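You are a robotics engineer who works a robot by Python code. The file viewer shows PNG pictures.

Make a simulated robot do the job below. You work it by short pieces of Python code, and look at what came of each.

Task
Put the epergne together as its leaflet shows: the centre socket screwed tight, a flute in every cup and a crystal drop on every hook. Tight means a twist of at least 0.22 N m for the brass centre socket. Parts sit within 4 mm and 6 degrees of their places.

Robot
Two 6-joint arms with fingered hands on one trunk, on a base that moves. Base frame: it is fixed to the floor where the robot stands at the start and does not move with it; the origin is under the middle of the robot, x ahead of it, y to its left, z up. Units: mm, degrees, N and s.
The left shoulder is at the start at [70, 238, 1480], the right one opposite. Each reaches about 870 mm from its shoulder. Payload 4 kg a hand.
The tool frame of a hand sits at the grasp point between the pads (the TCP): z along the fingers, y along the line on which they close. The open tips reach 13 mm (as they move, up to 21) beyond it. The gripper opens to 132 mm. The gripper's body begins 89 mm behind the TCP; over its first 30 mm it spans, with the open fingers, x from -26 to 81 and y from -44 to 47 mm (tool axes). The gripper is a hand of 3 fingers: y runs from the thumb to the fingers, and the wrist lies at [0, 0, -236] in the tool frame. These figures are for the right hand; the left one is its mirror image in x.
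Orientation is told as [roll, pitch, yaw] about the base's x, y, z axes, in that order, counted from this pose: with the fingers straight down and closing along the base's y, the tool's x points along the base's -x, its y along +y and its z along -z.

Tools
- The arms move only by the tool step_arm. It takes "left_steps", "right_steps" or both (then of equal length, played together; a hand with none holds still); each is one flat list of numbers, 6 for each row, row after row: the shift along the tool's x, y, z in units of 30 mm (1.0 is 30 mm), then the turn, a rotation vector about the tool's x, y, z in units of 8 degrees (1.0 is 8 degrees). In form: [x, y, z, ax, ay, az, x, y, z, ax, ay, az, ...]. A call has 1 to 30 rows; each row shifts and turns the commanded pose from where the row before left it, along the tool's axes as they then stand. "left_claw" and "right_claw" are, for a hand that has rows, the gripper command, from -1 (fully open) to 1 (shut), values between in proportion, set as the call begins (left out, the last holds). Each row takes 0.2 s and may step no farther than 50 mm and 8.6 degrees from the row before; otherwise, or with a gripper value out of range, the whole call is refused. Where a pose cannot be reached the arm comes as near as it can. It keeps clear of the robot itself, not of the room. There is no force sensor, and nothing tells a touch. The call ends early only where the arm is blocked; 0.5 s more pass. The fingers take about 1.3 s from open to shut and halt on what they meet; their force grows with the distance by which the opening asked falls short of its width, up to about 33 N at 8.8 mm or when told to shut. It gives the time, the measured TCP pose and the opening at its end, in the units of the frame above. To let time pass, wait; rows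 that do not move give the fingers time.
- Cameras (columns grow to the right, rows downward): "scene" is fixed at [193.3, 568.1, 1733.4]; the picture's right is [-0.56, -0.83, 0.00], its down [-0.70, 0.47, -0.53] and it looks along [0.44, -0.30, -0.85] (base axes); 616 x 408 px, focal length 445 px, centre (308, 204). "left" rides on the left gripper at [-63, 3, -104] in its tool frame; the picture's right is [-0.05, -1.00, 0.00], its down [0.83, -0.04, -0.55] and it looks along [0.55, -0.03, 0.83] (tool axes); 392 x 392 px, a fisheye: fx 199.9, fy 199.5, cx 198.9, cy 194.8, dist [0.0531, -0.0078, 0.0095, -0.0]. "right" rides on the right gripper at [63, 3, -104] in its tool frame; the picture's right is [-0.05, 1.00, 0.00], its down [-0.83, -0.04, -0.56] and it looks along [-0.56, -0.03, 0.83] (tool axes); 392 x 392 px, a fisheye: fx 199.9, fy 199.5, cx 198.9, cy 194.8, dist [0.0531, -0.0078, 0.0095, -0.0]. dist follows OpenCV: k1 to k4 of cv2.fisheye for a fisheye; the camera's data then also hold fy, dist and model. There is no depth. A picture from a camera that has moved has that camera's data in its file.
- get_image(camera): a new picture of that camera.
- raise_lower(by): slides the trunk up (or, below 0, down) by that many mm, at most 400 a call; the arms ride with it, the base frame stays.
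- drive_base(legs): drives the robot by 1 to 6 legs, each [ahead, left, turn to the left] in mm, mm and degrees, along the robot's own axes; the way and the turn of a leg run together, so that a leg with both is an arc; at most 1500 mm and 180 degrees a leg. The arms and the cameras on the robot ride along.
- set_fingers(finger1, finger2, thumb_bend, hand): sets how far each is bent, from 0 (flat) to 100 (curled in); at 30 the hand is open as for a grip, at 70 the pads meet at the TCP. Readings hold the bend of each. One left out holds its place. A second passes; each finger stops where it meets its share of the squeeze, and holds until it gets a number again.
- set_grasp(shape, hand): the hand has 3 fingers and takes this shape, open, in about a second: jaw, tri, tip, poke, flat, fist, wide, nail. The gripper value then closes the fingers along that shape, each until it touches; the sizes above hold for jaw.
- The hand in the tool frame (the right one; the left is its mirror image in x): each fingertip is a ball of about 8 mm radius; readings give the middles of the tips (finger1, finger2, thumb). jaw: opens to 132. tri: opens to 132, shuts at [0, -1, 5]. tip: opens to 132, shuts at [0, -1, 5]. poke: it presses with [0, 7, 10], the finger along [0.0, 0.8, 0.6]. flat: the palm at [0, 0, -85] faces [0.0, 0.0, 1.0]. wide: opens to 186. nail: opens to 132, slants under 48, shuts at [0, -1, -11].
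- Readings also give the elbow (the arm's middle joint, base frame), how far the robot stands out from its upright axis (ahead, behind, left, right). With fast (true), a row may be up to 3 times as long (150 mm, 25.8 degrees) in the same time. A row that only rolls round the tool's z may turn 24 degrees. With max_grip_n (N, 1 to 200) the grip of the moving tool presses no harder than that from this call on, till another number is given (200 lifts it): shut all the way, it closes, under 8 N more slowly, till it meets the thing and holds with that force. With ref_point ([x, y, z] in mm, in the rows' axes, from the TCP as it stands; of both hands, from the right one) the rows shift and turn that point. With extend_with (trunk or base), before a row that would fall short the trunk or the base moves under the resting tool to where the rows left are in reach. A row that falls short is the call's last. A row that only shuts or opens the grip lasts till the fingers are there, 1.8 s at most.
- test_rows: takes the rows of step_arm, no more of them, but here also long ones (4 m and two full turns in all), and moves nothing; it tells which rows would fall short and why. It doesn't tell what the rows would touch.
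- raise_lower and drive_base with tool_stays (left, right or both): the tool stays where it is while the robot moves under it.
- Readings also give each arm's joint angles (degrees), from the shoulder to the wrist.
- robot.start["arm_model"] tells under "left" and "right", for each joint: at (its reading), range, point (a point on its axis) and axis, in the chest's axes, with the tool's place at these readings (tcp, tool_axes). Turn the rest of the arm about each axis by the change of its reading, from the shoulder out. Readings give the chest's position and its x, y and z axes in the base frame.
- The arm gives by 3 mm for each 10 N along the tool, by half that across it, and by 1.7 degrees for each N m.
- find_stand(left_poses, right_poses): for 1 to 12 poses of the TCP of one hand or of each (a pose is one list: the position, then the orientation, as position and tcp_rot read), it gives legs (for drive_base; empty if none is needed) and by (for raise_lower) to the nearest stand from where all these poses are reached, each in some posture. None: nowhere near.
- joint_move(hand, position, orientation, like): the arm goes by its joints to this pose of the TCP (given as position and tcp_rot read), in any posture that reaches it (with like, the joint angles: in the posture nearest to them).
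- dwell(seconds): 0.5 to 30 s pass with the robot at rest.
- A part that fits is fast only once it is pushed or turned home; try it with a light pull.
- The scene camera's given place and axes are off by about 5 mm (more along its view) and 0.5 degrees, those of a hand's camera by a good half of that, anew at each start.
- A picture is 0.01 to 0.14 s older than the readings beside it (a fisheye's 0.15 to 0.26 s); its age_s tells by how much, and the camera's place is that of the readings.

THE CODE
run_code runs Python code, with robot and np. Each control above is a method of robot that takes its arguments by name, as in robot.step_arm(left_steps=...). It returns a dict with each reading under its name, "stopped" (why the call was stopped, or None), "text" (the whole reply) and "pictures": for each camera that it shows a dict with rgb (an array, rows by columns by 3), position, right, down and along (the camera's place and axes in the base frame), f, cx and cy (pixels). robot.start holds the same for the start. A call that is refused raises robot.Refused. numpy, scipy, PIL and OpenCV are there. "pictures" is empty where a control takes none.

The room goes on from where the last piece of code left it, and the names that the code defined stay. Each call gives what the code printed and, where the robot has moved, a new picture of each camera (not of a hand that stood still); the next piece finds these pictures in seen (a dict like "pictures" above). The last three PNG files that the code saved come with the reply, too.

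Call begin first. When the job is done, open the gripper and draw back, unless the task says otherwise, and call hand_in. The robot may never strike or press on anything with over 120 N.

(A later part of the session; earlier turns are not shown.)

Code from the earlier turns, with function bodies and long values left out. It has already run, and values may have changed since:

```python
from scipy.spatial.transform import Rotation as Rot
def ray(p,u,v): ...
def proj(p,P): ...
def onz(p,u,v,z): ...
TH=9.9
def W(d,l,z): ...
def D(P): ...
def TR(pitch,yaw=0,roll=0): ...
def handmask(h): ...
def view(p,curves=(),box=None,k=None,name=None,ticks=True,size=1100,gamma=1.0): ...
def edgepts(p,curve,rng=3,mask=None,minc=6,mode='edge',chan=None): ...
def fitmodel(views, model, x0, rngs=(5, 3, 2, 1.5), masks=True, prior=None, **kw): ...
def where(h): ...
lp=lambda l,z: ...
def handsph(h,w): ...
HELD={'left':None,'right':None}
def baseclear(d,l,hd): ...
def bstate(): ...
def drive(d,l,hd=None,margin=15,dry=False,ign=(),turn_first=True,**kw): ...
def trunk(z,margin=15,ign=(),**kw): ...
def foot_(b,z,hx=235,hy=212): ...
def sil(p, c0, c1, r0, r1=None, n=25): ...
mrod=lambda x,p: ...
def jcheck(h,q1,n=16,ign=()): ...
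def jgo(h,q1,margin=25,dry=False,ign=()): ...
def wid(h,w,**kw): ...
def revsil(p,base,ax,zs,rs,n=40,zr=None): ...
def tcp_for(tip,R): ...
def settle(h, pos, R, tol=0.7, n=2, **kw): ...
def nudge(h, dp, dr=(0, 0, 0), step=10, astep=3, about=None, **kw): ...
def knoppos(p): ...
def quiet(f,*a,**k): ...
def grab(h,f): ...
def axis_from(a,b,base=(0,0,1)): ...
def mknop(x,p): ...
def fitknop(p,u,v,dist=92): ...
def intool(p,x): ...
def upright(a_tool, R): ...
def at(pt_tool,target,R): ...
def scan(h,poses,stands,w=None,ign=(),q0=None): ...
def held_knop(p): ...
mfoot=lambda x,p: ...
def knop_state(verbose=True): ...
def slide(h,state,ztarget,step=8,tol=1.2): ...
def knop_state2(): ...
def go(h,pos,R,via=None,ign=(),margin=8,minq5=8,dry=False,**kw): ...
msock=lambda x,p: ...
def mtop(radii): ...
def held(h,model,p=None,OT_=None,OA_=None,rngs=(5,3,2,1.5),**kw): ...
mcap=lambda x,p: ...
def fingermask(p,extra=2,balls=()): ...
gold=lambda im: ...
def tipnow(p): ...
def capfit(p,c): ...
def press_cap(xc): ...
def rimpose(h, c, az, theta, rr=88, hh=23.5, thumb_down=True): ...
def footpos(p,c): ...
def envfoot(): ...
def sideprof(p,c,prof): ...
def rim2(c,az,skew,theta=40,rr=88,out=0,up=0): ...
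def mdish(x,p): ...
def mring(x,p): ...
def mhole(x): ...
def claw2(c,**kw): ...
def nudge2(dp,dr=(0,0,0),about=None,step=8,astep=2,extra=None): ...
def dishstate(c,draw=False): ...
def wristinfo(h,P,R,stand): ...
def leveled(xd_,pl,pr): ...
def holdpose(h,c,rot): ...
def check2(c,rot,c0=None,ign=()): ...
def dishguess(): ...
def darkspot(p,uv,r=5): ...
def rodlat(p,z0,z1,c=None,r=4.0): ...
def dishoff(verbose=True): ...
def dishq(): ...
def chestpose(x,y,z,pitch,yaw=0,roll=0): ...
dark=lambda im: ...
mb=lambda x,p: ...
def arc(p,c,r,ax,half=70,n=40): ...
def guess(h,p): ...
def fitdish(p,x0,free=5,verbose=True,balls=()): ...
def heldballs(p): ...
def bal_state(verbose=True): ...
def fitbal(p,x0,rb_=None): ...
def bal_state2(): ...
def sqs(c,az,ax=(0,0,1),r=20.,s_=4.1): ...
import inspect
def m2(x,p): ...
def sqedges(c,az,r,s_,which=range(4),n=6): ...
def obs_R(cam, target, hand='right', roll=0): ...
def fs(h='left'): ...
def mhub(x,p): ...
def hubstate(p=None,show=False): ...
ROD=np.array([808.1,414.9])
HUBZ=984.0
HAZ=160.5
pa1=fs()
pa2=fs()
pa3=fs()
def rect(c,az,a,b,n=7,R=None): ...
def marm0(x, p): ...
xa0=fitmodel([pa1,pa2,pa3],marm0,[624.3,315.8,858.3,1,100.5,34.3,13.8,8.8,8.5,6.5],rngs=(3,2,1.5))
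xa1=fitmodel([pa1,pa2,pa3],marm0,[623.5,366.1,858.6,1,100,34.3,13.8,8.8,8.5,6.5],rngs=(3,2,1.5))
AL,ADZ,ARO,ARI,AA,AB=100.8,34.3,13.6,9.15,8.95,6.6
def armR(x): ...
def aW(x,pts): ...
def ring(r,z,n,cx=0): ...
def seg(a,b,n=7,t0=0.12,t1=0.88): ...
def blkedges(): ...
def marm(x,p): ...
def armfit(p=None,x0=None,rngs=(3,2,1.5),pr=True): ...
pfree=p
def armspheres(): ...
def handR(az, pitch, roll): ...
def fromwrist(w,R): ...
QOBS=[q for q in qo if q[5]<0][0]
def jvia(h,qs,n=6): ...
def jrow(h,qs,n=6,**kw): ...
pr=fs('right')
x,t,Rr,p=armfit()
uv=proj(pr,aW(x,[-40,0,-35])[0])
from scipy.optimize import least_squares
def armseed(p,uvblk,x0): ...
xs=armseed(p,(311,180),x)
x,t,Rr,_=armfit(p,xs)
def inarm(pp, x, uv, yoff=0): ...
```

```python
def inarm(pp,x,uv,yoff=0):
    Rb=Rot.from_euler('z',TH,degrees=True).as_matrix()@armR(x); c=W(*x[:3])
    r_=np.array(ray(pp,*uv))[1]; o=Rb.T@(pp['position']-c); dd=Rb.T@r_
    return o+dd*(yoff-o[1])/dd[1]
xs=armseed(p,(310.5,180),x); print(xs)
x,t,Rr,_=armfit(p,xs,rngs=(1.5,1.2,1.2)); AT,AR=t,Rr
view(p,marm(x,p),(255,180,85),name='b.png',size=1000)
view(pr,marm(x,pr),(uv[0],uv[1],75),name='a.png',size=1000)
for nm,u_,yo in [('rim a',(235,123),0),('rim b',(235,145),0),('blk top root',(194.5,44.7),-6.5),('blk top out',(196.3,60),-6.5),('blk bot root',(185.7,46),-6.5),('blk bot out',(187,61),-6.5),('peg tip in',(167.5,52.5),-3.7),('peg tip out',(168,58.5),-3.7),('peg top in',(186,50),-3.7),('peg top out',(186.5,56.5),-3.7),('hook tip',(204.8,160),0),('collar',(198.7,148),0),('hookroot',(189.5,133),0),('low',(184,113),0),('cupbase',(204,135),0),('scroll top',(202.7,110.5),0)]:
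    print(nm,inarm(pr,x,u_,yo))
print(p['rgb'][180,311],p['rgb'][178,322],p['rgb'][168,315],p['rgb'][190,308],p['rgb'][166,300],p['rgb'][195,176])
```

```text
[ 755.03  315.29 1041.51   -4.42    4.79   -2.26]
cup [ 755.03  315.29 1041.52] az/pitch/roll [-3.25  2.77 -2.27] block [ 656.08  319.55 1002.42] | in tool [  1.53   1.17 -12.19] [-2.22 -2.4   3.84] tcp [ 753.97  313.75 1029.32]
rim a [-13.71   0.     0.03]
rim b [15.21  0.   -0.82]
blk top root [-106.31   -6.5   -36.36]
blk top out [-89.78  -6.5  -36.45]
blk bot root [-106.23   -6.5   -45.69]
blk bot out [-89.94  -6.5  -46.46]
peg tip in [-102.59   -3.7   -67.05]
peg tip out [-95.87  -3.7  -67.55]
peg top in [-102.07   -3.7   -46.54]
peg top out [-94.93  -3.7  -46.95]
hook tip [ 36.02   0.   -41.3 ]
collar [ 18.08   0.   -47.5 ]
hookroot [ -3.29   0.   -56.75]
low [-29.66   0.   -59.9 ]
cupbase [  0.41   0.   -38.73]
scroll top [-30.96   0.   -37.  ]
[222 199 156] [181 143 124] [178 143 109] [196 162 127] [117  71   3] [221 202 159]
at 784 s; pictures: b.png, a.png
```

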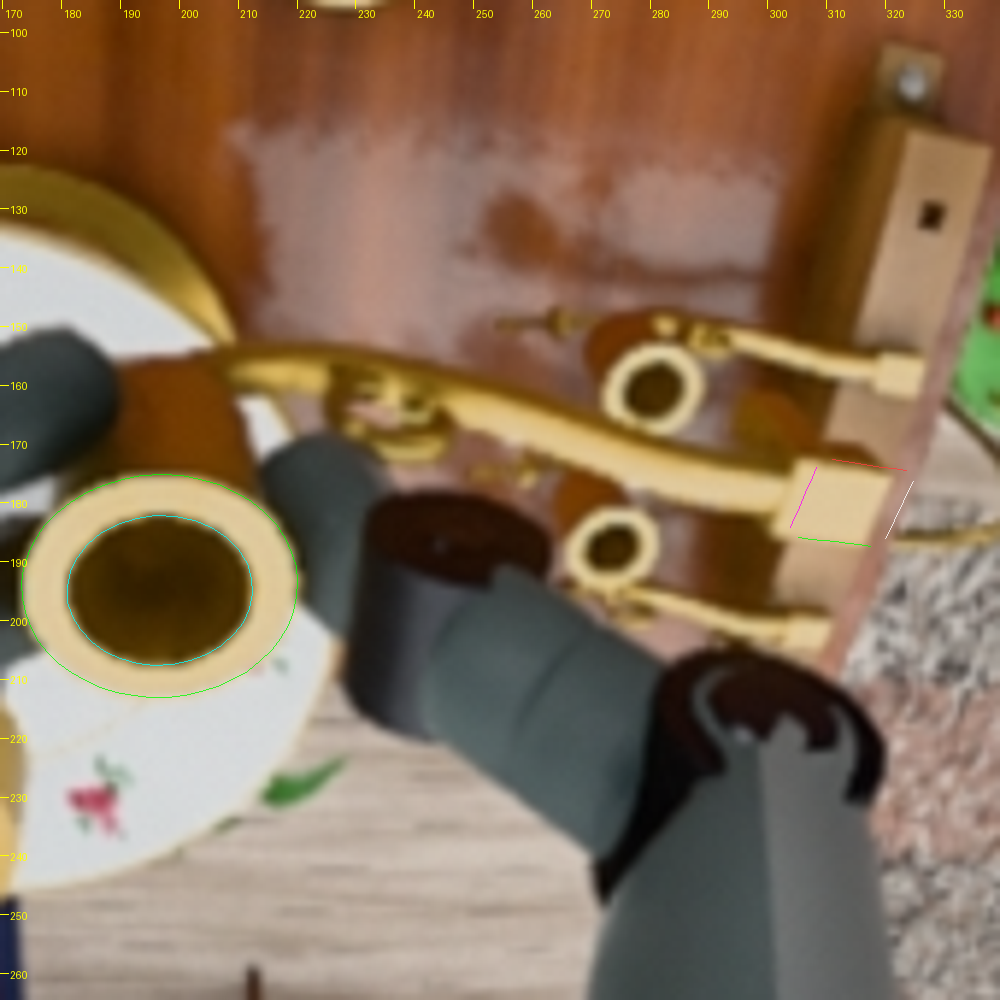

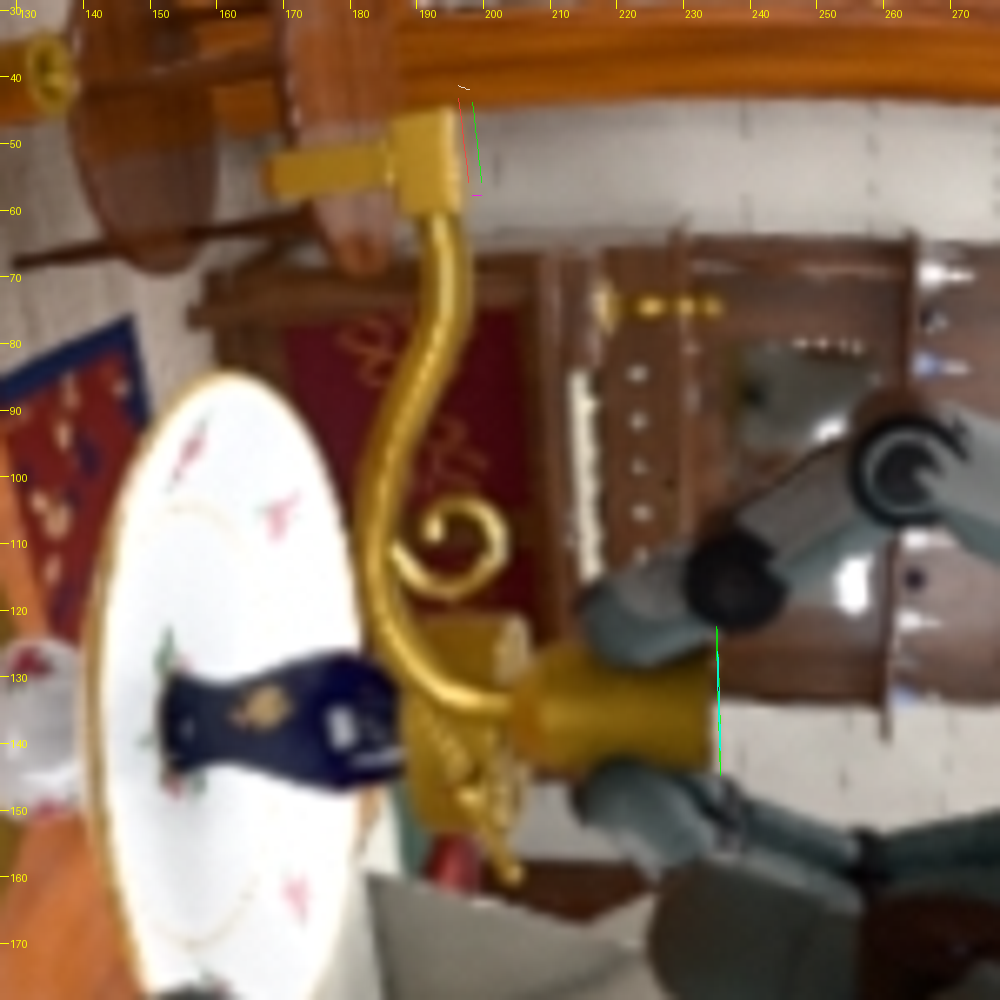

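```python
def armcurves(L,dz,a=8.95,b=6.6):
    cs=[(-L+a*i,b*j,-dz) for i,j in ((1,1),(1,-1),(-1,-1),(-1,1),(1,1))]
    return [ring(ARO,0,48),ring(ARI,0,32)]+[seg(u,v) for u,v in zip(cs[:-1],cs[1:])]
for xa_ in (xa0,xa1):
    y=fitmodel([pa1,pa2,pa3],lambda y,p:[aW([*y[:5],0],c) for c in armcurves(y[5],y[6])],[*xa_[:4],-1.5,100,37],rngs=(2,1.5,1.2))
# profile fit in the right picture
def sidecurves(L,dz,px,pl,pw,bh=10,a=8.95,b=6.6):
    y=-b
    out=[seg((-L-a,y,-dz),(-L+a,y,-dz)),seg((-L-a,y,-dz),(-L-a,y,-dz-bh),5,0.2,0.8),seg((-L-a,y,-dz-bh),(-L-pw-1+px,y,-dz-bh),3,0.3,0.8),seg((-L+a,y,-dz-bh),(-L+pw+1+px,y,-dz-bh),3,0.3,0.8),seg((-L+a,y,-dz-bh),(-L+a,y,-dz-6),3,0.3,0.8)]
    for s in (-1,1): out.append(seg((-L+px+s*pw,-pw,-dz-bh),(-L+px+s*pw,-pw,-dz-bh-pl),12,0.15,0.88))
    out.append(seg((-L+px-pw,-pw+1,-dz-bh-pl),(-L+px+pw,-pw+1,-dz-bh-pl),3,0.3,0.7))
    return out
def mprof(y,p):
    xx=x.copy(); xx[0]+=y[0]; xx[2]+=y[1]; xx[4]=y[2]
    return [aW(xx,c) for c in sidecurves(100,37,y[3],y[4],y[5],y[6])]
y=fitmodel([pr],mprof,[1.5,0,2.8,-0.4,21,3.6,10],rngs=(2,1.5,1.2),masks=False)
view(pr,mprof(y,pr),(183,55,25),name='a.png',size=900)
```

```text
fit [624.27 315.93 859.28   1.1   -1.75  99.67  37.32] sd [0.08 0.07 0.16 0.09 0.79 0.55 1.49] n 245 med 0.25
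fit [623.53 366.14 859.15   0.98  -1.11 100.08  36.66] sd [0.08 0.07 0.18 0.1  0.79 0.56 1.49] n 237 med 0.16
fit [ 4.12 -3.52  1.12 -1.56 23.58  3.85  7.48] sd [1.06 2.45 1.4  0.5  0.43 0.16 0.38] n 43 med 0.09
at 784 s; pictures: a.png
```

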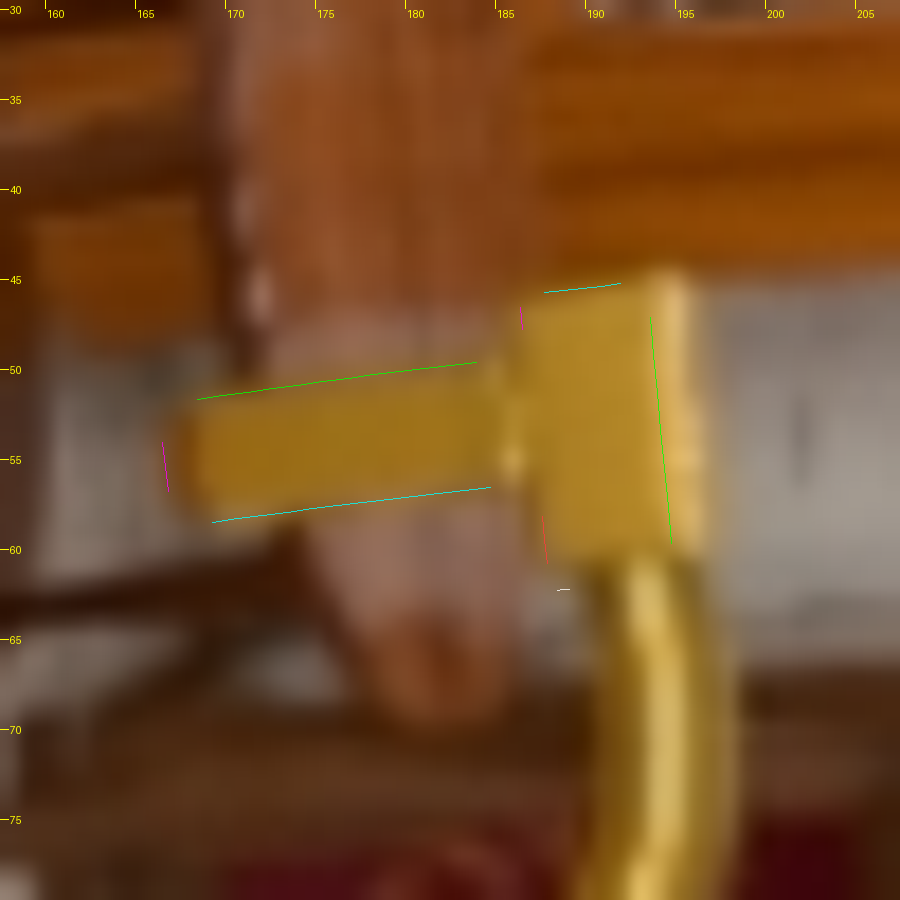

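```python
AL,ADZ=100.0,37.0
obs=[(pfree,(299.2,155.3)),(p,(327.8,131.2))]
for z in (815,816.5,818): print(z,[D(onz(pp,*uv_,z)) for pp,uv_ in obs])
h=fitmodel([pfree],lambda y,p:rect([y[0],y[1],816.5],1.0,y[2],y[2],5),[524.5,314,4.1],rngs=(2,1.5,1.2))
ABH,APL,APW=8.5,22.5,3.75
def pegcurves():
    z0=-ADZ-ABH; z1=z0-APL; c=1.8
    out=[]
    for i,j in ((1,1),(1,-1),(-1,-1),(-1,1)): out.append(seg((-AL+i*APW,j*APW,z0),(-AL+i*APW,j*APW,z1+c),8,0,1))
    w=APW-c; out.append(np.array([(-AL+i*w,j*w,z1) for i,j in ((1,1),(1,-1),(-1,-1),(-1,1),(1,1))]))
    out.append(np.array([(-AL+i*APW,j*APW,z1+c) for i,j in ((1,1),(1,-1),(-1,-1),(-1,1),(1,1))]))
    return out
xs=armseed(p,(310.5,180),x); print(xs)
x,t,Rr,_=armfit(p,xs,rngs=(1.5,1.2,1.2)); AT,AR=t,Rr
view(p,marm(x,p)+[aW(x,c) for c in pegcurves()],(305,175,25),name='b.png',size=900)
x2=armseed(pfree,(317,177),[624.7,313.4,894.4,-0.4,0,0]); x2,_,_,_=armfit(pfree,x2,rngs=(1.5,1.2,1.2))
view(pfree,marm(x2,p)+[aW(x2,c) for c in pegcurves()],(310,170,25),name='a.png',size=900)
```

```text
815 [array([522.4 , 312.56, 815.  ]), array([523.37, 312.1 , 815.  ])]
816.5 [array([523.3 , 312.04, 816.5 ]), array([524.46, 311.82, 816.5 ])]
818 [array([524.19, 311.51, 818.  ]), array([525.54, 311.54, 818.  ])]
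fit [523.23 312.55   4.36] sd [0.2  0.19 0.14] n 20 med 0.05
[ 755.03  315.29 1041.52   -4.53    3.33   -2.27]
cup [ 755.03  315.25 1041.57] az/pitch/roll [-4.    2.85 -2.28] block [657.12 320.62 999.67] | in tool [  1.5    1.17 -12.24] [-2.29 -2.43  4.58] tcp [ 753.97  313.75 1029.32]
cup [624.73 313.2  894.65] az/pitch/roll [-0.67 -0.07 -0.48] block [524.69 314.06 857.77] | in tool [ -0.46   1.85 -12.99] [-0.05 -0.3   1.69] tcp [622.84 313.59 881.67]
at 784 s; pictures: b.png, a.png
```

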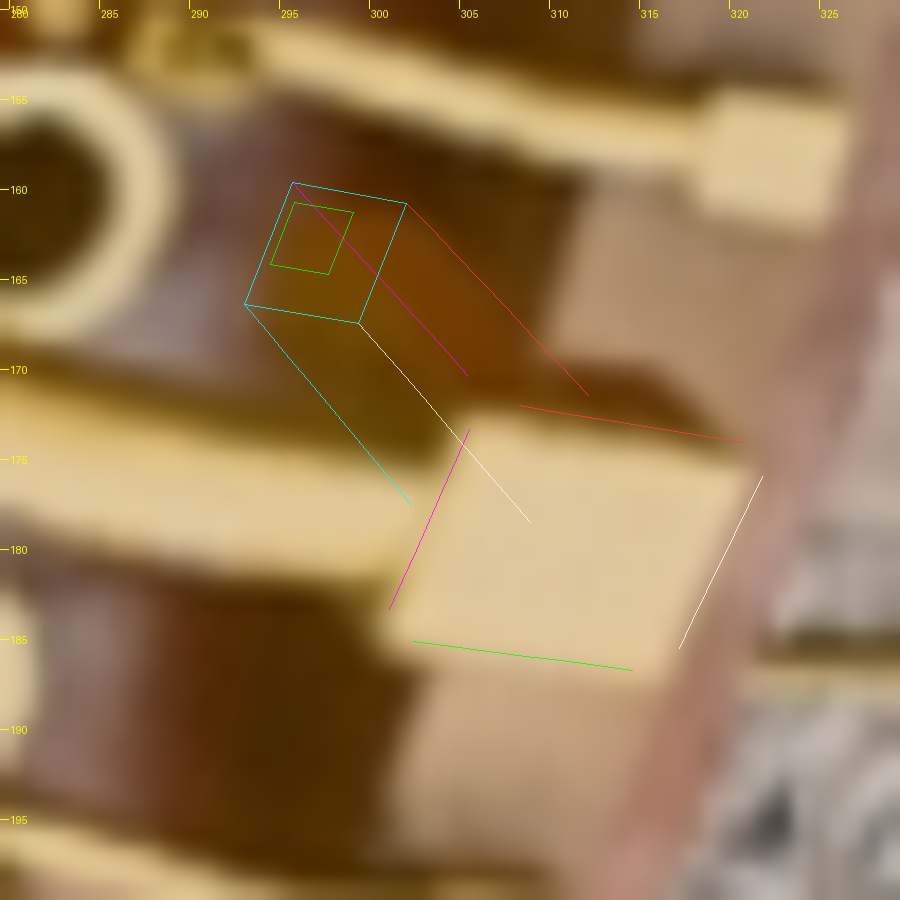

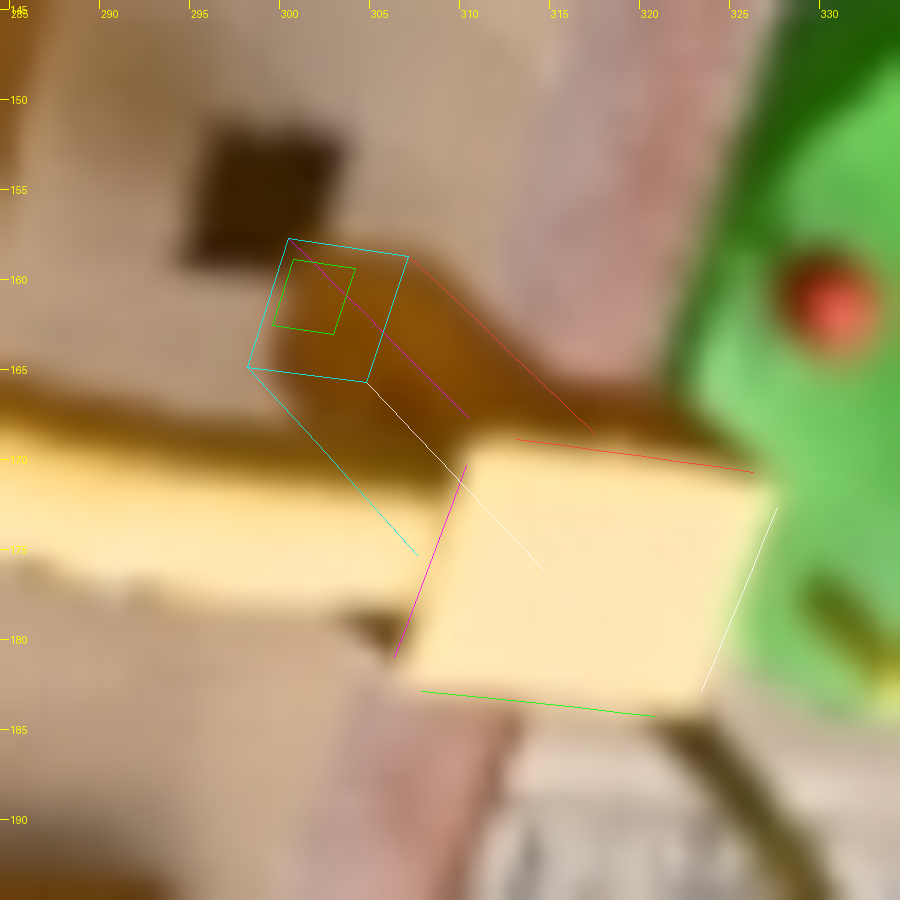

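```python
APX=-1.5
def pegcurves():
    z0=-ADZ-ABH; z1=z0-APL; c=1.8; X=-AL+APX
    out=[]
    for i,j in ((1,1),(1,-1),(-1,-1),(-1,1)): out.append(seg((X+i*APW,j*APW,z0),(X+i*APW,j*APW,z1+c),8,0,1))
    w=APW-c; out.append(np.array([(X+i*w,j*w,z1) for i,j in ((1,1),(1,-1),(-1,-1),(-1,1),(1,1))]))
    out.append(np.array([(X+i*APW,j*APW,z1+c) for i,j in ((1,1),(1,-1),(-1,-1),(-1,1),(1,1))]))
    return out
PEG=np.array([-AL+APX,0,-ADZ-ABH-APL])
RT=Rot.from_euler('z',TH,degrees=True).as_matrix()
def armtcp(tip,az,pitch=0,roll=0):
    Ra_=RT@armR([0,0,0,az,pitch,roll]); R=Ra_@AR.T
    P=W(*tip)-R@(AT+AR@PEG); return D(P),R
HELD['left']=armspheres()
def hole(az=None,c=None): 
    az=HAZ if az is None else az; c=np.r_[ROD,HUBZ] if c is None else c
    return c+19.54*np.array([np.cos(np.radians(az)),np.sin(np.radians(az)),0])
trunk(1478,tool_stays='both')
pre=armtcp(hole()+[-22,8,12],HAZ); print(pre[0])
via=[((700,380,1045),TR(0,-70)),((675,420,1050),TR(0,-20)),((670,450,1052),TR(0,30))]
go('left',pre[0],pre[1],via=via,dry=True)
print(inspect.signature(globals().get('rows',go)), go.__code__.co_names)
```

```text
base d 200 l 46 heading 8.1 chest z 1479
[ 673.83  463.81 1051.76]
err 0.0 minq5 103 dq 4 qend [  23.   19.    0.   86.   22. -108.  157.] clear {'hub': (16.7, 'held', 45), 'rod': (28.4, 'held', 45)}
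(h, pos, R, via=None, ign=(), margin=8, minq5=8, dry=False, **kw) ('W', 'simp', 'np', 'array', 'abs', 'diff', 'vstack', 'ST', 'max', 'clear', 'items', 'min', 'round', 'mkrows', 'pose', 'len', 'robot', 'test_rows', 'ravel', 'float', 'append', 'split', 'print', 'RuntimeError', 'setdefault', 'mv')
at 785 s; pictures: scene
```

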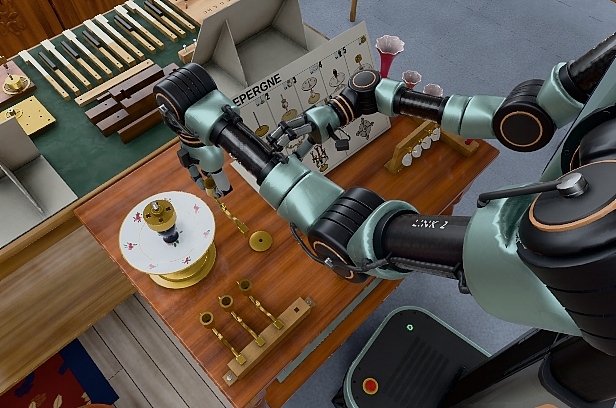

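```python
go('left',pre[0],pre[1],via=via,step=8,astep=3)
where('left')
p=fs(); pr=fs('right')
x,t,Rr,_=armfit(p,rngs=(2,1.5,1.2))
def hubcur(xh_,az): return mhub(xh_,None)+sqedges(xh_[:3],az,19.54,4.1)
view(p,marm(x,p)+[aW(x,c) for c in pegcurves()]+hubcur([*ROD,HUBZ,0,0],HAZ),(315,170,45),name='a.png',size=1000)
uv=proj(pr,W(*hole()))
view(pr,marm(x,p)+[aW(x,c) for c in pegcurves()]+hubcur([*ROD,HUBZ,0,0],HAZ)[:3],(uv[0],uv[1]-10,45),name='b.png',size=1000)
```

```text
left dlz [ 672.6  465.3 1054.3] rpy [-1.8  2.8 75.1] w 16.5 q [22.9, 19.5, 0.0, 86.6, 22.5, -109.0, 156.8]
cup [ 671.71  461.98 1065.72] az/pitch/roll [162.32  -0.8    1.3 ] block [ 767.22  430.66 1030.12] | in tool [  1.8    1.06 -11.66] [-1.14 -1.39  2.65] tcp [ 673.42  462.8  1054.03]
at 800 s; pictures: scene, left, a.png, b.png
```

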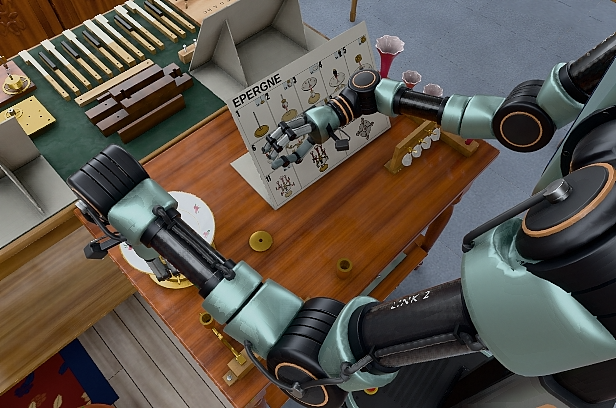

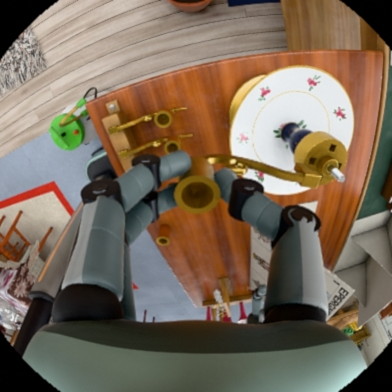

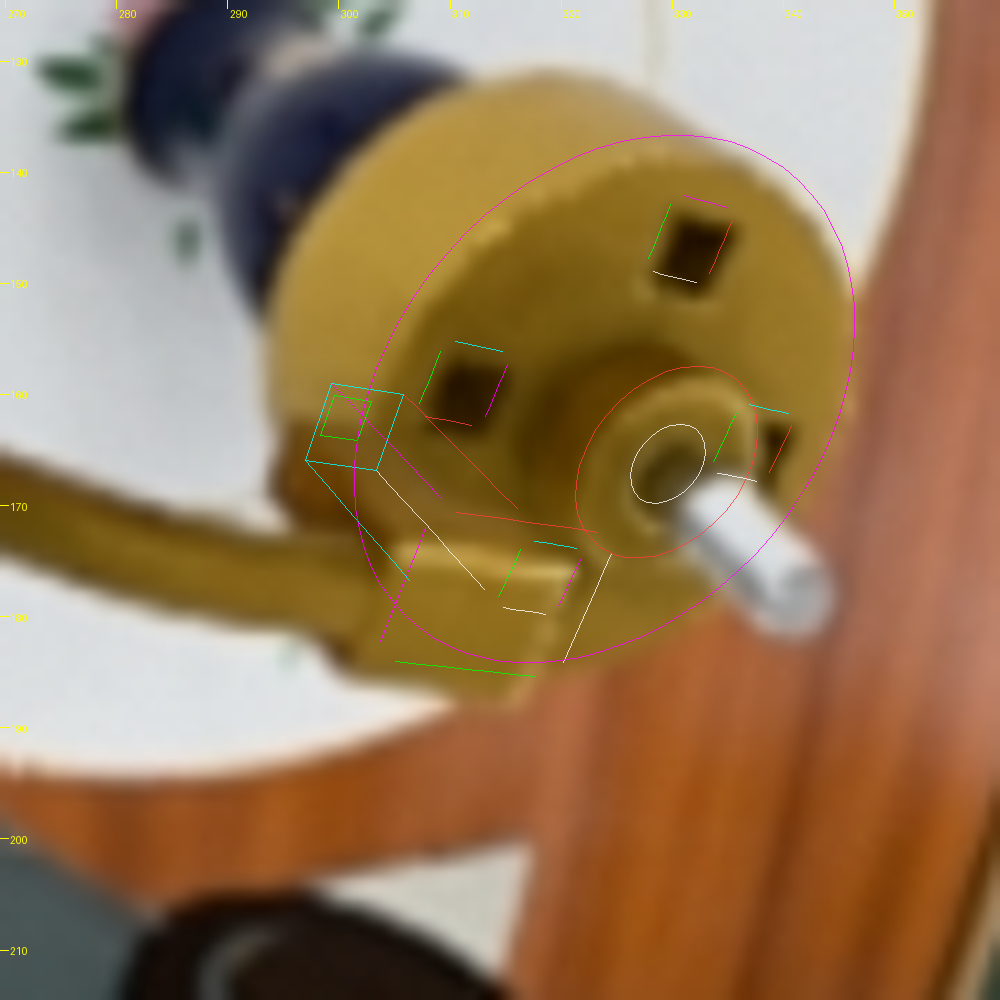

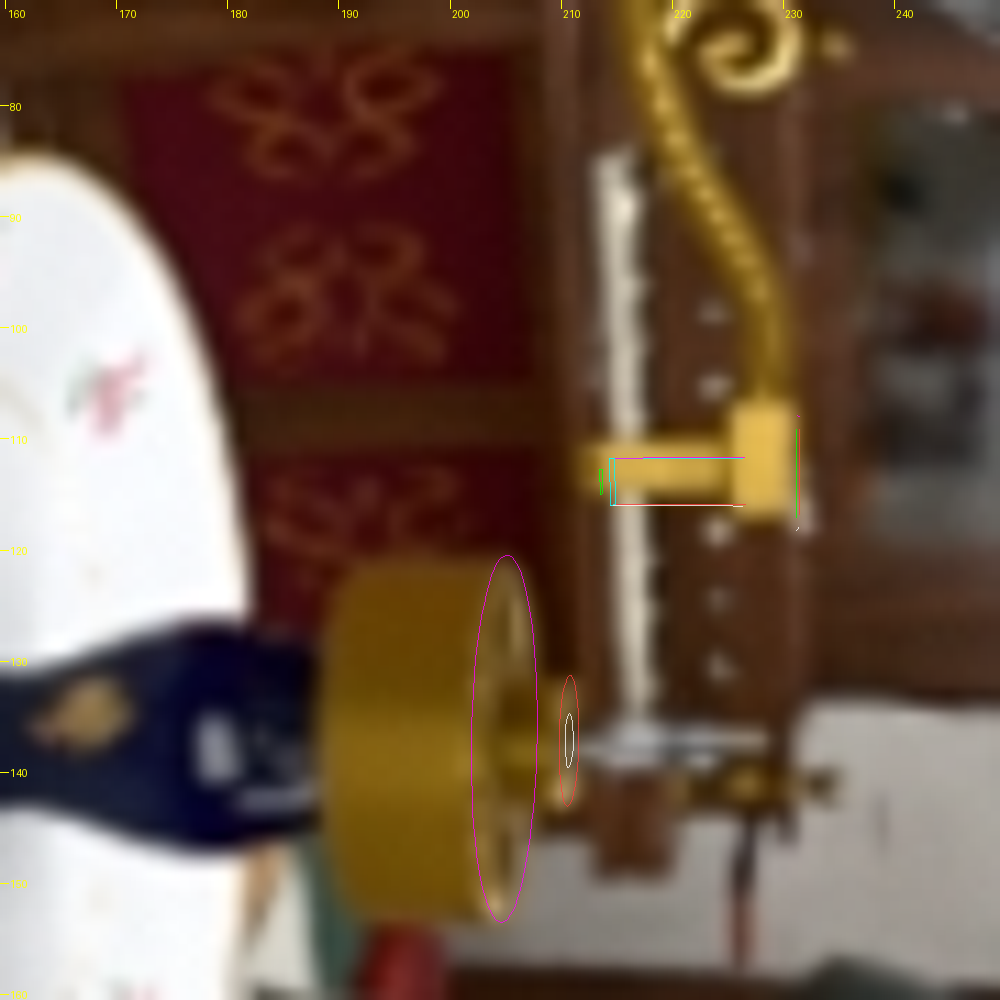

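```python
BC=np.array([(-AL+8.6*i,6.3*j,-ADZ) for i,j in ((1,1),(-1,1),(-1,-1),(1,-1))])
print([proj(p,a).round(1) for a in aW(x,BC)])
def hubfit(p,x0=None,az=None,rngs=(3,2,1.5),which=range(4),pr=True):
    x0=np.r_[ROD,HUBZ,HAZ] if x0 is None else x0
    m=lambda y,p:mhub([*y[:3],0,0],p)[:2]+sqedges(y[:3],y[3],19.54,4.1,which)
    y=quiet(fitmodel,[p],m,x0,rngs=rngs)
    if pr: print('hub',y)
    return y
yh=hubfit(p)
view(p,hubcur([*yh[:3],0,0],yh[3]),(315,165,35),name='a.png',size=1000,gamma=0.7)
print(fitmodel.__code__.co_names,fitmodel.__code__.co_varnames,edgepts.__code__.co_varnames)
o=edgepts(p,aW(x,ring(ARO,0,48)),2); print(type(o),len(o),np.shape(o[0]))
```

```text
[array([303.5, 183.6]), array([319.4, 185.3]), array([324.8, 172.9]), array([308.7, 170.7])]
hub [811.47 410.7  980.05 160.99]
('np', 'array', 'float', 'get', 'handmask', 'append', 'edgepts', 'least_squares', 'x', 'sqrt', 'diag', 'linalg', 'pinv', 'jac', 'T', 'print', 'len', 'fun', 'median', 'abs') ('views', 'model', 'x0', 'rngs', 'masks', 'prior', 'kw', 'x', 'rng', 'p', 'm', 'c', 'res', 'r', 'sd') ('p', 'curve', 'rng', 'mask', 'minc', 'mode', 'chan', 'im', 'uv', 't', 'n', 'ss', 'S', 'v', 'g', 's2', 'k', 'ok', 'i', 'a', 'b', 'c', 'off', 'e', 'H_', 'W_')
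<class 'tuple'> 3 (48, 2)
at 800 s; pictures: a.png
```

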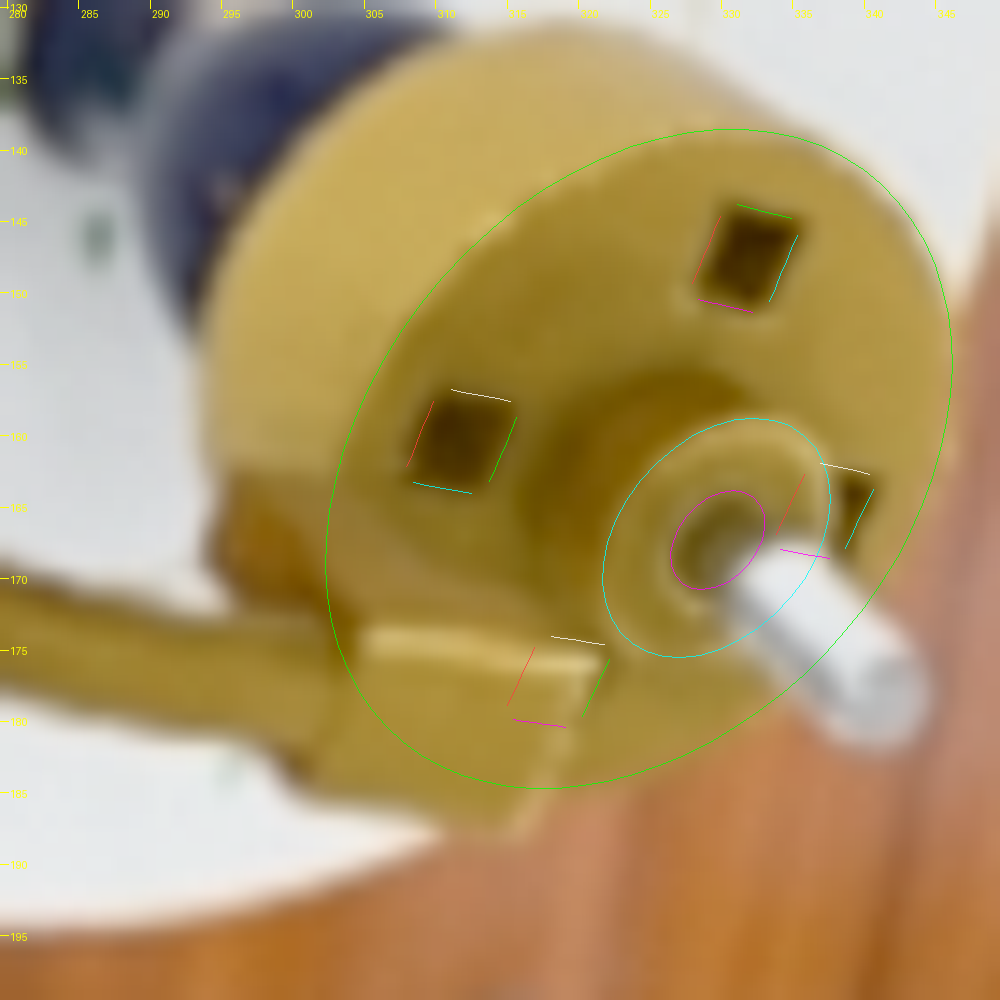

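```python
from scipy.interpolate import CubicSpline
BX=np.array([-91,-80,-68,-56,-44,-32,-20,-12.])
BZ=np.array([-41.5,-40.5,-44,-51,-57.5,-60.5,-59.5,-56.5]); BR=3.6
def barsil(x,p,BZ_=None,r=None,x0=-88,x1=-14,n=38):
    BZ_=BZ if BZ_ is None else BZ_; r=BR if r is None else r
    cs=CubicSpline(BX,BZ_); xs_=np.linspace(x0,x1,n)
    C=aW(x,np.c_[xs_,0*xs_,cs(xs_)]); T_=np.gradient(C,axis=0); V=C-p['position']
    N=np.cross(T_,V); N/=np.linalg.norm(N,axis=1)[:,None]
    return [C+r*N,C-r*N]
xr=[]
for c0 in ([624.3,315.9,859.3],[623.5,366.1,859.2],[622.7,416.3,859.2],[621.9,466.5,859.2]):
    y=quiet(fitmodel,[pa1,pa2,pa3],lambda y,p:marm([*y,-1.4,0],p),[*c0,1.0],rngs=(3,2,1.5)); xr.append(np.r_[y,-1.4,0]); print(y)
yb=fitmodel([pa1,pa2,pa3],lambda y,p:sum([barsil(xx,p,y[:8],y[8]) for xx in xr],[]),[*BZ,BR],rngs=(2,1.5,1.2))
view(pa2,sum([barsil(xx,pa2,yb[:8],yb[8]) for xx in xr],[]),(190,190,65),name='a.png',size=1000)
```

```text
[624.27 315.93 859.3    1.1 ]
[623.59 366.15 859.04   1.  ]
[622.99 416.47 859.21   0.87]
[622.45 466.57 859.23   0.59]
fit [-40.05 -38.21 -41.24 -48.21 -53.91 -57.41 -57.57 -53.77   2.44] sd [0.82 0.21 0.2  0.19 0.2  0.22 0.27 1.05 0.04] n 779 med 0.32
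at 800 s; pictures: a.png
```

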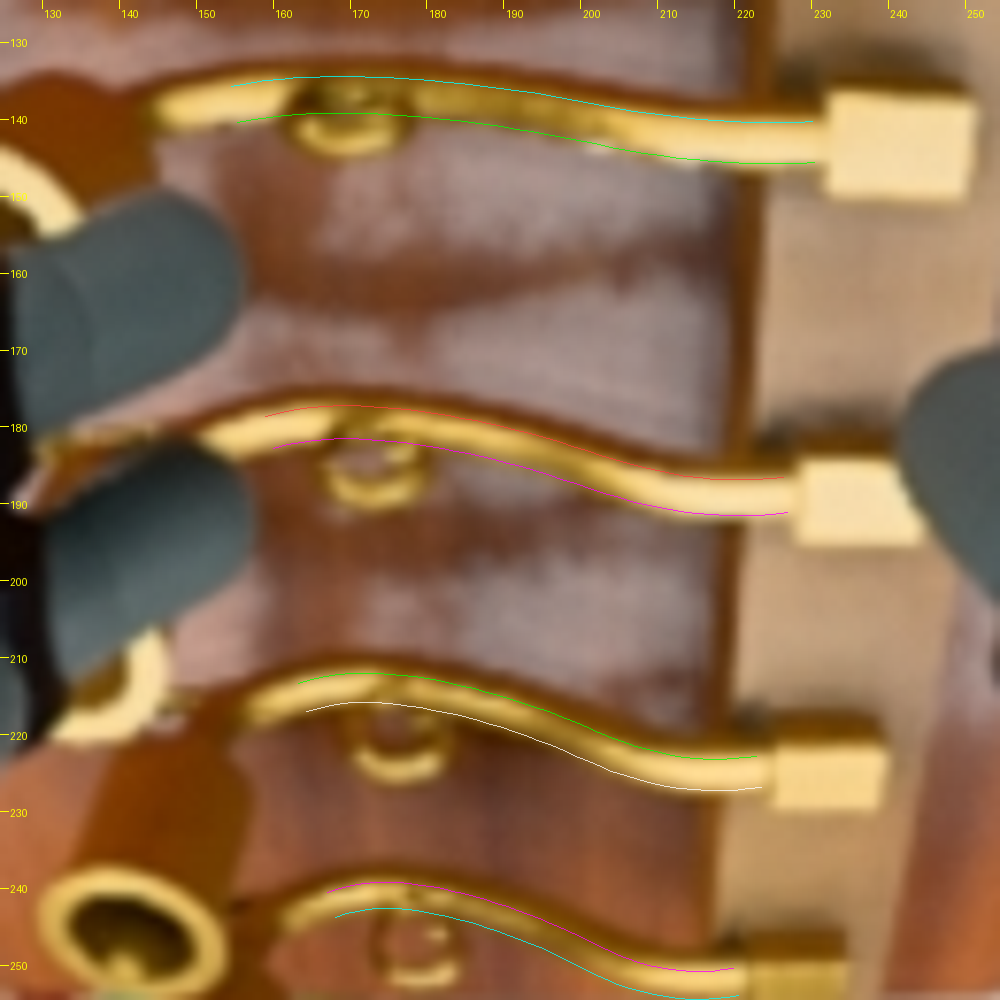

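```python
BZ=np.array([-41.5,-40.4,-43.6,-50.6,-56.6,-60.0,-59.7,-56.3]); BR=3.6
def shiftcam(p,dv):
    q=dict(p); q['position']=np.array(p['position'],float)+dv; return q
def hubside(c,p):
    c=np.array(c,float); C=W(*c); v=C-p['position']; n=np.cross(v,[0,0,1.]); n/=np.linalg.norm(n); f=-np.array([v[0],v[1],0]); f/=np.linalg.norm(f)
    out=[np.array([C+s*30*n+[0,0,z] for z in np.linspace(-22,-3,10)]) for s in (-1,1)]
    a=np.radians(np.linspace(-75,75,25))
    out.append(np.array([C+30*(np.cos(t)*f+np.sin(t)*n)+[0,0,-25] for t in a]))
    out+= [np.array([C+s*4*n+[0,0,z] for z in np.linspace(13,29,8)]) for s in (-1,1)]
    return out
def alignright(pr,c,show=False):
    v=W(*c)-pr['position']; n=np.cross(v,[0,0,1.]); n/=np.linalg.norm(n); nd=RT.T@n
    y=quiet(fitmodel,[pr],lambda y,p:hubside(np.array(c)+nd*y[0]+[0,0,y[1]],p),[0,0],rngs=(3,2,1.5),masks=False)
    if show: print('right cam shift',y)
    return shiftcam(pr,-(n*y[0]+np.array([0,0,y[1]])))
def armside(x,p,peg=True):
    s=np.sign((RT@armR(x)).T@(p['position']-W(*x[:3])))[1]; y=s*6.3; a=8.6; X=-AL+APX
    out=[seg((-AL-a,y,-ADZ),(-AL+a,y,-ADZ),8),seg((-AL-a,y,-ADZ),(-AL-a,y,-ADZ-ABH),4,0.2,0.8)]
    if peg:
        for k in (-1,1): out.append(seg((X+k*APW,s*APW,-ADZ-ABH),(X+k*APW,s*APW,-ADZ-ABH-APL),12,0.15,0.88))
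    return [aW(x,c) for c in out]
def jointfit(items,x0,rngs=(2.5,1.5,1.2),prior=None):
    # items: list of (picture, model(x,p)->curves, weight, mask)
    x=np.array(x0,float)
    for rng in rngs:
        ob=[[edgepts(pp,c,rng,mask=mk) for c in m(x,pp)] for pp,m,w,mk in items]
        def res(y):
            r=[]
            for (pp,m,w,mk),o in zip(items,ob):
                for c,(e,n,ok) in zip(m(y,pp),o):
                    d_=((np.array([proj(pp,a) for a in c]) if PROJ1 else proj(pp,c))-e); d_=(d_*n).sum(1)[ok]
                    r.append(w*np.sign(d_)*np.sqrt(0.25*np.log1p((d_/0.5)**2)))
            if prior is not None: r.append(prior(y))
            return np.concatenate(r)
        s=least_squares(res,x); x=s.x
    sd=np.sqrt(np.diag(np.linalg.pinv(s.jac.T@s.jac)))*0.4
    return x,sd
PROJ1=False
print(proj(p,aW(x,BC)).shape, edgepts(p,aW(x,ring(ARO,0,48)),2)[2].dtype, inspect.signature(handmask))
m=lambda y,p:mhub([y[0],y[1],HUBZ,0,0],p)[:2]+sqedges([y[0],y[1],HUBZ],y[2],19.54,4.1)
yh=fitmodel([p],m,[808.6,412.4,161],rngs=(2,1.5,1.2))
pr2=alignright(pr,[*yh[:2],HUBZ],True)
xs=armseed(p,(311,180.5),x)
mk=handmask(p) if 'p' in inspect.signature(handmask).parameters else None
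xj,sd=jointfit([(p,lambda x,p:marm(x,p)[:2],0.6,None),(p,lambda x,p:barsil(x,p,x1=-42,n=24),1,None),(pr2,lambda x,p:armside(x,p)+barsil(x,p),1,None)],xs)
print(xj,sd)
view(p,marm(xj,p)+barsil(xj,p)+[aW(xj,c) for c in pegcurves()]+hubcur([*yh[:2],HUBZ,0,0],yh[2]),(260,175,90),name='a.png',size=1200)
uv=proj(pr2,aW(xj,[-55,0,-40])[0])
view(pr2,marm(xj,p)+barsil(xj,pr2)+armside(xj,pr2)+hubside([*yh[:2],HUBZ],pr2),(uv[0],uv[1]+8,65),name='b.png',size=1100)
```

```text
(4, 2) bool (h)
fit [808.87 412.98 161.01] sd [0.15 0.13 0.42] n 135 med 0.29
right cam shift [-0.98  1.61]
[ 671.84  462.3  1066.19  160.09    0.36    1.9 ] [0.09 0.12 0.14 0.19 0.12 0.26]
at 800 s; pictures: a.png, b.png
```

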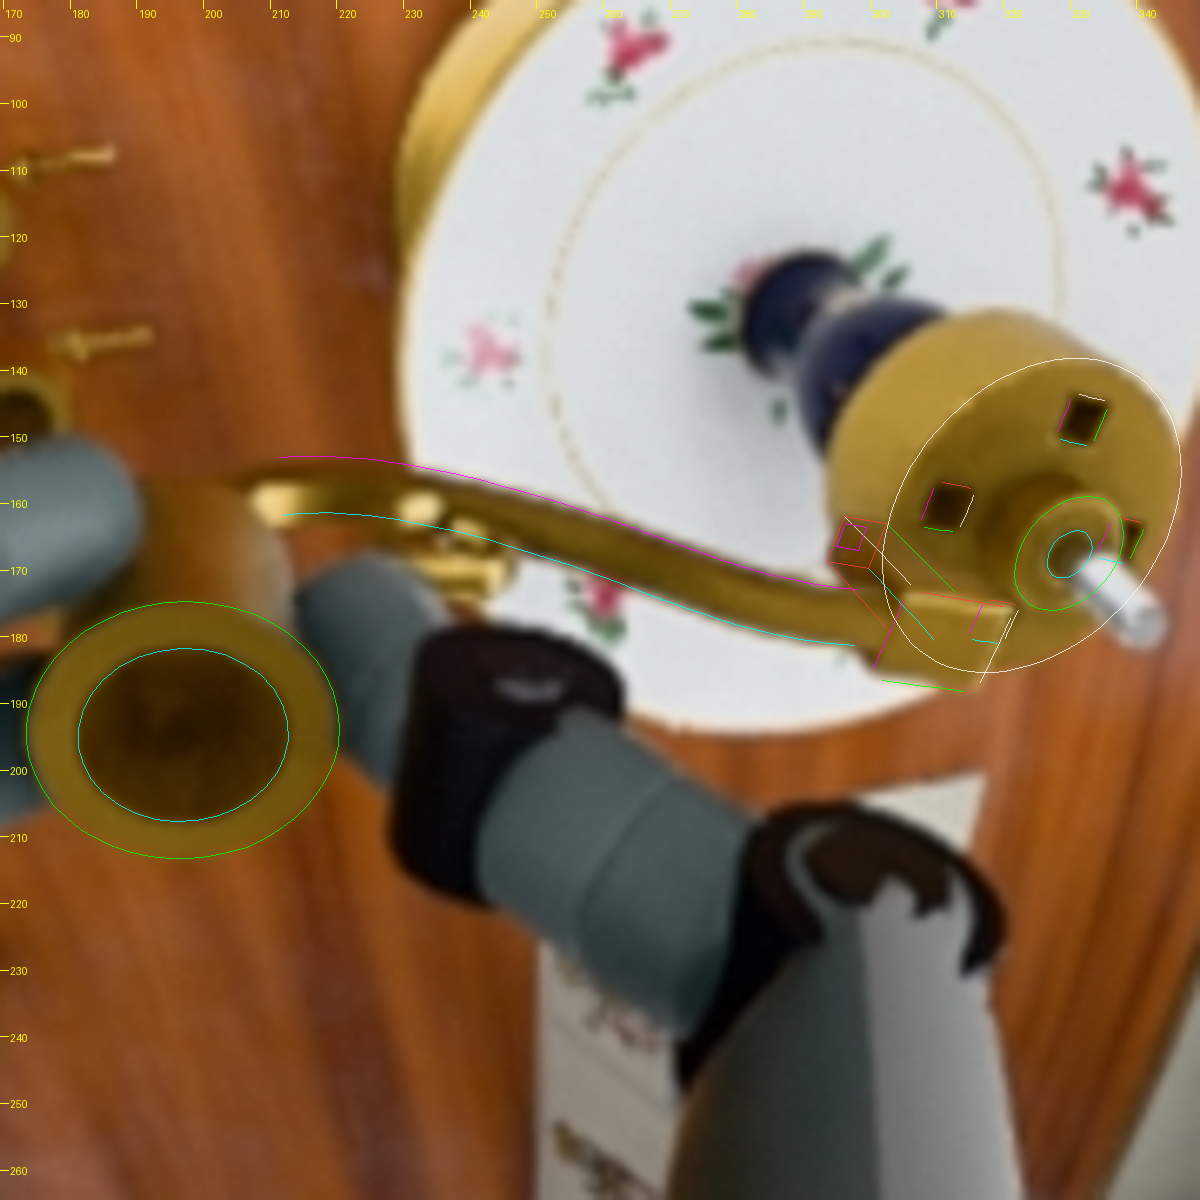

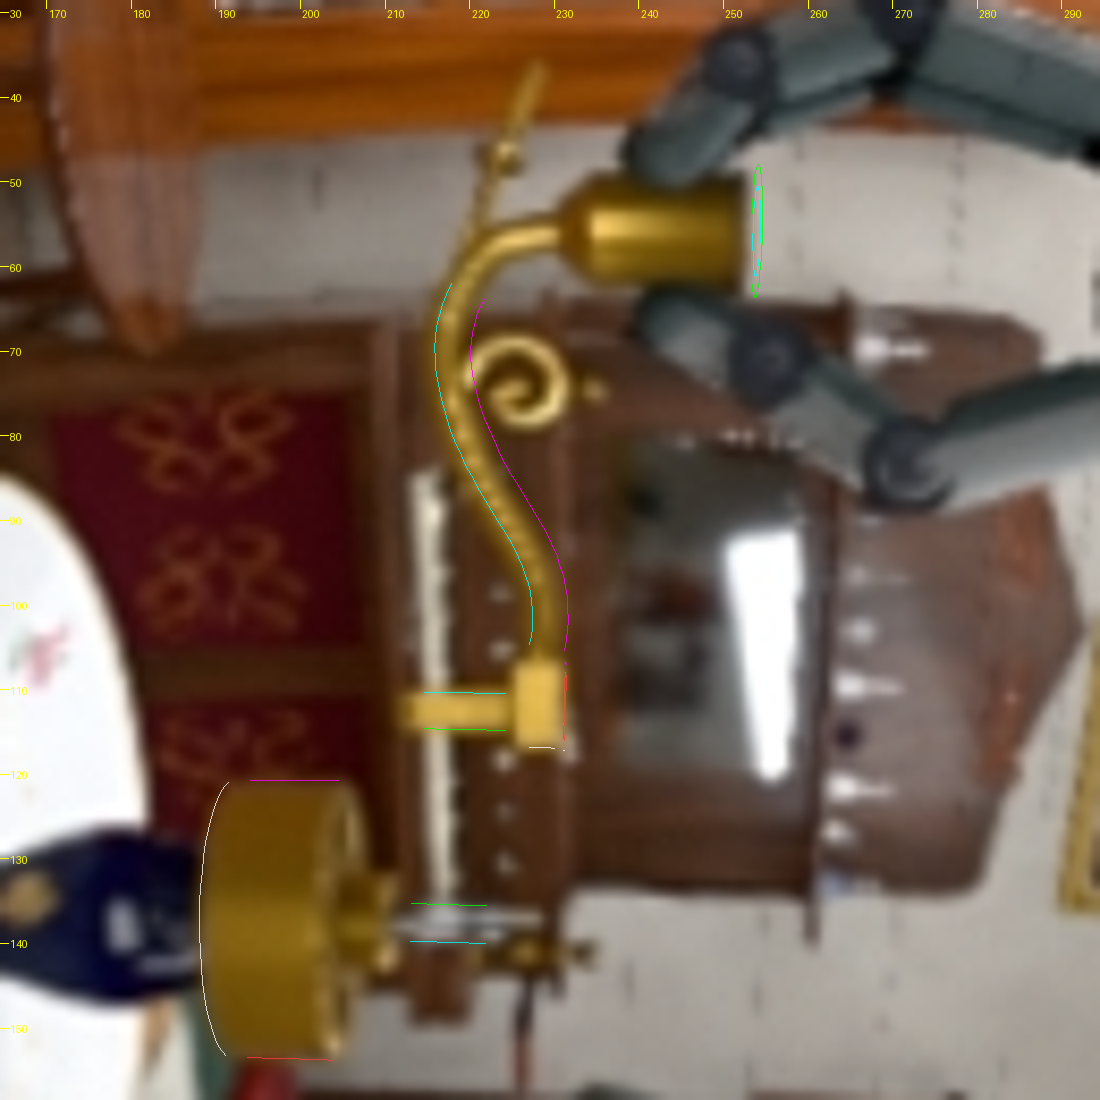

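```python
def setAT(x,p):
    global AT,AR
    AT=p['R'].T@(W(*x[:3])-p['P']); AR=p['R'].T@RT@armR(x)
def armguess(p):
    e_=Rot.from_matrix(RT.T@p['R']@AR).as_euler('ZYX',degrees=True)
    return np.array([*D(p['P']+p['R']@AT),e_[0],-e_[1],e_[2]])
YH=yh.copy()
def pegstate(show=True,peg=True,hubfree=True,which=range(4)):
    global YH
    p=fs(); pr=fs('right')
    if hubfree:
        m=lambda y,p:mhub([y[0],y[1],HUBZ,0,0],p)[:2]+sqedges([y[0],y[1],HUBZ],y[2],19.54,4.1,which)
        YH=quiet(fitmodel,[p],m,YH,rngs=(2.5,1.5,1.2))
    pr2=alignright(pr,[*YH[:2],HUBZ])
    x0=armguess(p)
    x,sd=jointfit([(p,lambda x,p:marm(x,p)[:2],0.6,None),(p,lambda x,p:barsil(x,p,x1=-42,n=24),1,None),(pr2,lambda x,p:armside(x,p,peg)+barsil(x,p),1,None)],x0)
    tip=D(aW(x,PEG)[0]); h=hole(YH[2],np.r_[YH[:2],HUBZ]); e=tip-h
    a=np.radians(YH[2]); er=np.array([e[0]*np.cos(a)+e[1]*np.sin(a),-e[0]*np.sin(a)+e[1]*np.cos(a),e[2]])
    daz=(x[3]-YH[2]+180)%360-180
    print('hub',YH,'tip-hole dlz',e,'rad/tan',er[:2],'daz %.1f pitch %.1f roll %.1f'%(daz,x[4],x[5]),'slip',(x-x0+180)%360-180)
    setAT(x,p)
    if show:
        uv=proj(p,W(*h)); view(p,marm(x,p)+barsil(x,p)+[aW(x,c) for c in pegcurves()]+hubcur([*YH[:2],HUBZ,0,0],YH[2]),(uv[0]+5,uv[1]+5,32),name='a.png',size=800,gamma=0.8)
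        view(p,[],(uv[0]+5,uv[1]+5,32),name='b.png',size=800,gamma=0.8)
        uv=proj(pr2,W(*h)); view(pr2,barsil(x,pr2)+armside(x,pr2)+hubside([*YH[:2],HUBZ],pr2)+sqedges([*YH[:2],HUBZ],YH[2],19.54,4.1,[0]),(uv[0]+3,uv[1],28),name='c.png',size=800)
    return x,e,p,pr2
setAT(xj,p)
def armcorrect(x,e,target_dz,gain=1.0,rot=True,step=4,extra=(0,0,0),pitch=0.0):
    tip=D(aW(x,PEG)[0])
    Rt=armR([0,0,0,YH[2],pitch,0])@armR(x).T
    dr=Rot.from_matrix(Rt).as_rotvec(degrees=True) if rot else np.zeros(3)
    dp=np.r_[-gain*e[:2],target_dz-e[2]]+np.array(extra)
    print('move',dp,dr)
    nudge('left',dp,dr,about=tip,step=step,astep=1.5)
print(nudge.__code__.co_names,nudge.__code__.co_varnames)
e=D(aW(xj,PEG)[0])-hole(YH[2],np.r_[YH[:2],HUBZ]); print(e)
armcorrect(xj,e,5.0)
x,e,p,pr2=pegstate()
```

```text
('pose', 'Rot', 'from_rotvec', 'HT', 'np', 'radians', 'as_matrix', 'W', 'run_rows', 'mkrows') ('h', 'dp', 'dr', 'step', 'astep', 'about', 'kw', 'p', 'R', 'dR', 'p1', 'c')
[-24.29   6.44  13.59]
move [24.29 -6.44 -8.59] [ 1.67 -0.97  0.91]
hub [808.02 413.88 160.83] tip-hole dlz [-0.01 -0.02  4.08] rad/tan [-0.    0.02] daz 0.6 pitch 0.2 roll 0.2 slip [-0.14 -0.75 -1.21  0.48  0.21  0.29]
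at 803 s; pictures: scene, left, a.png, b.png, c.png
```

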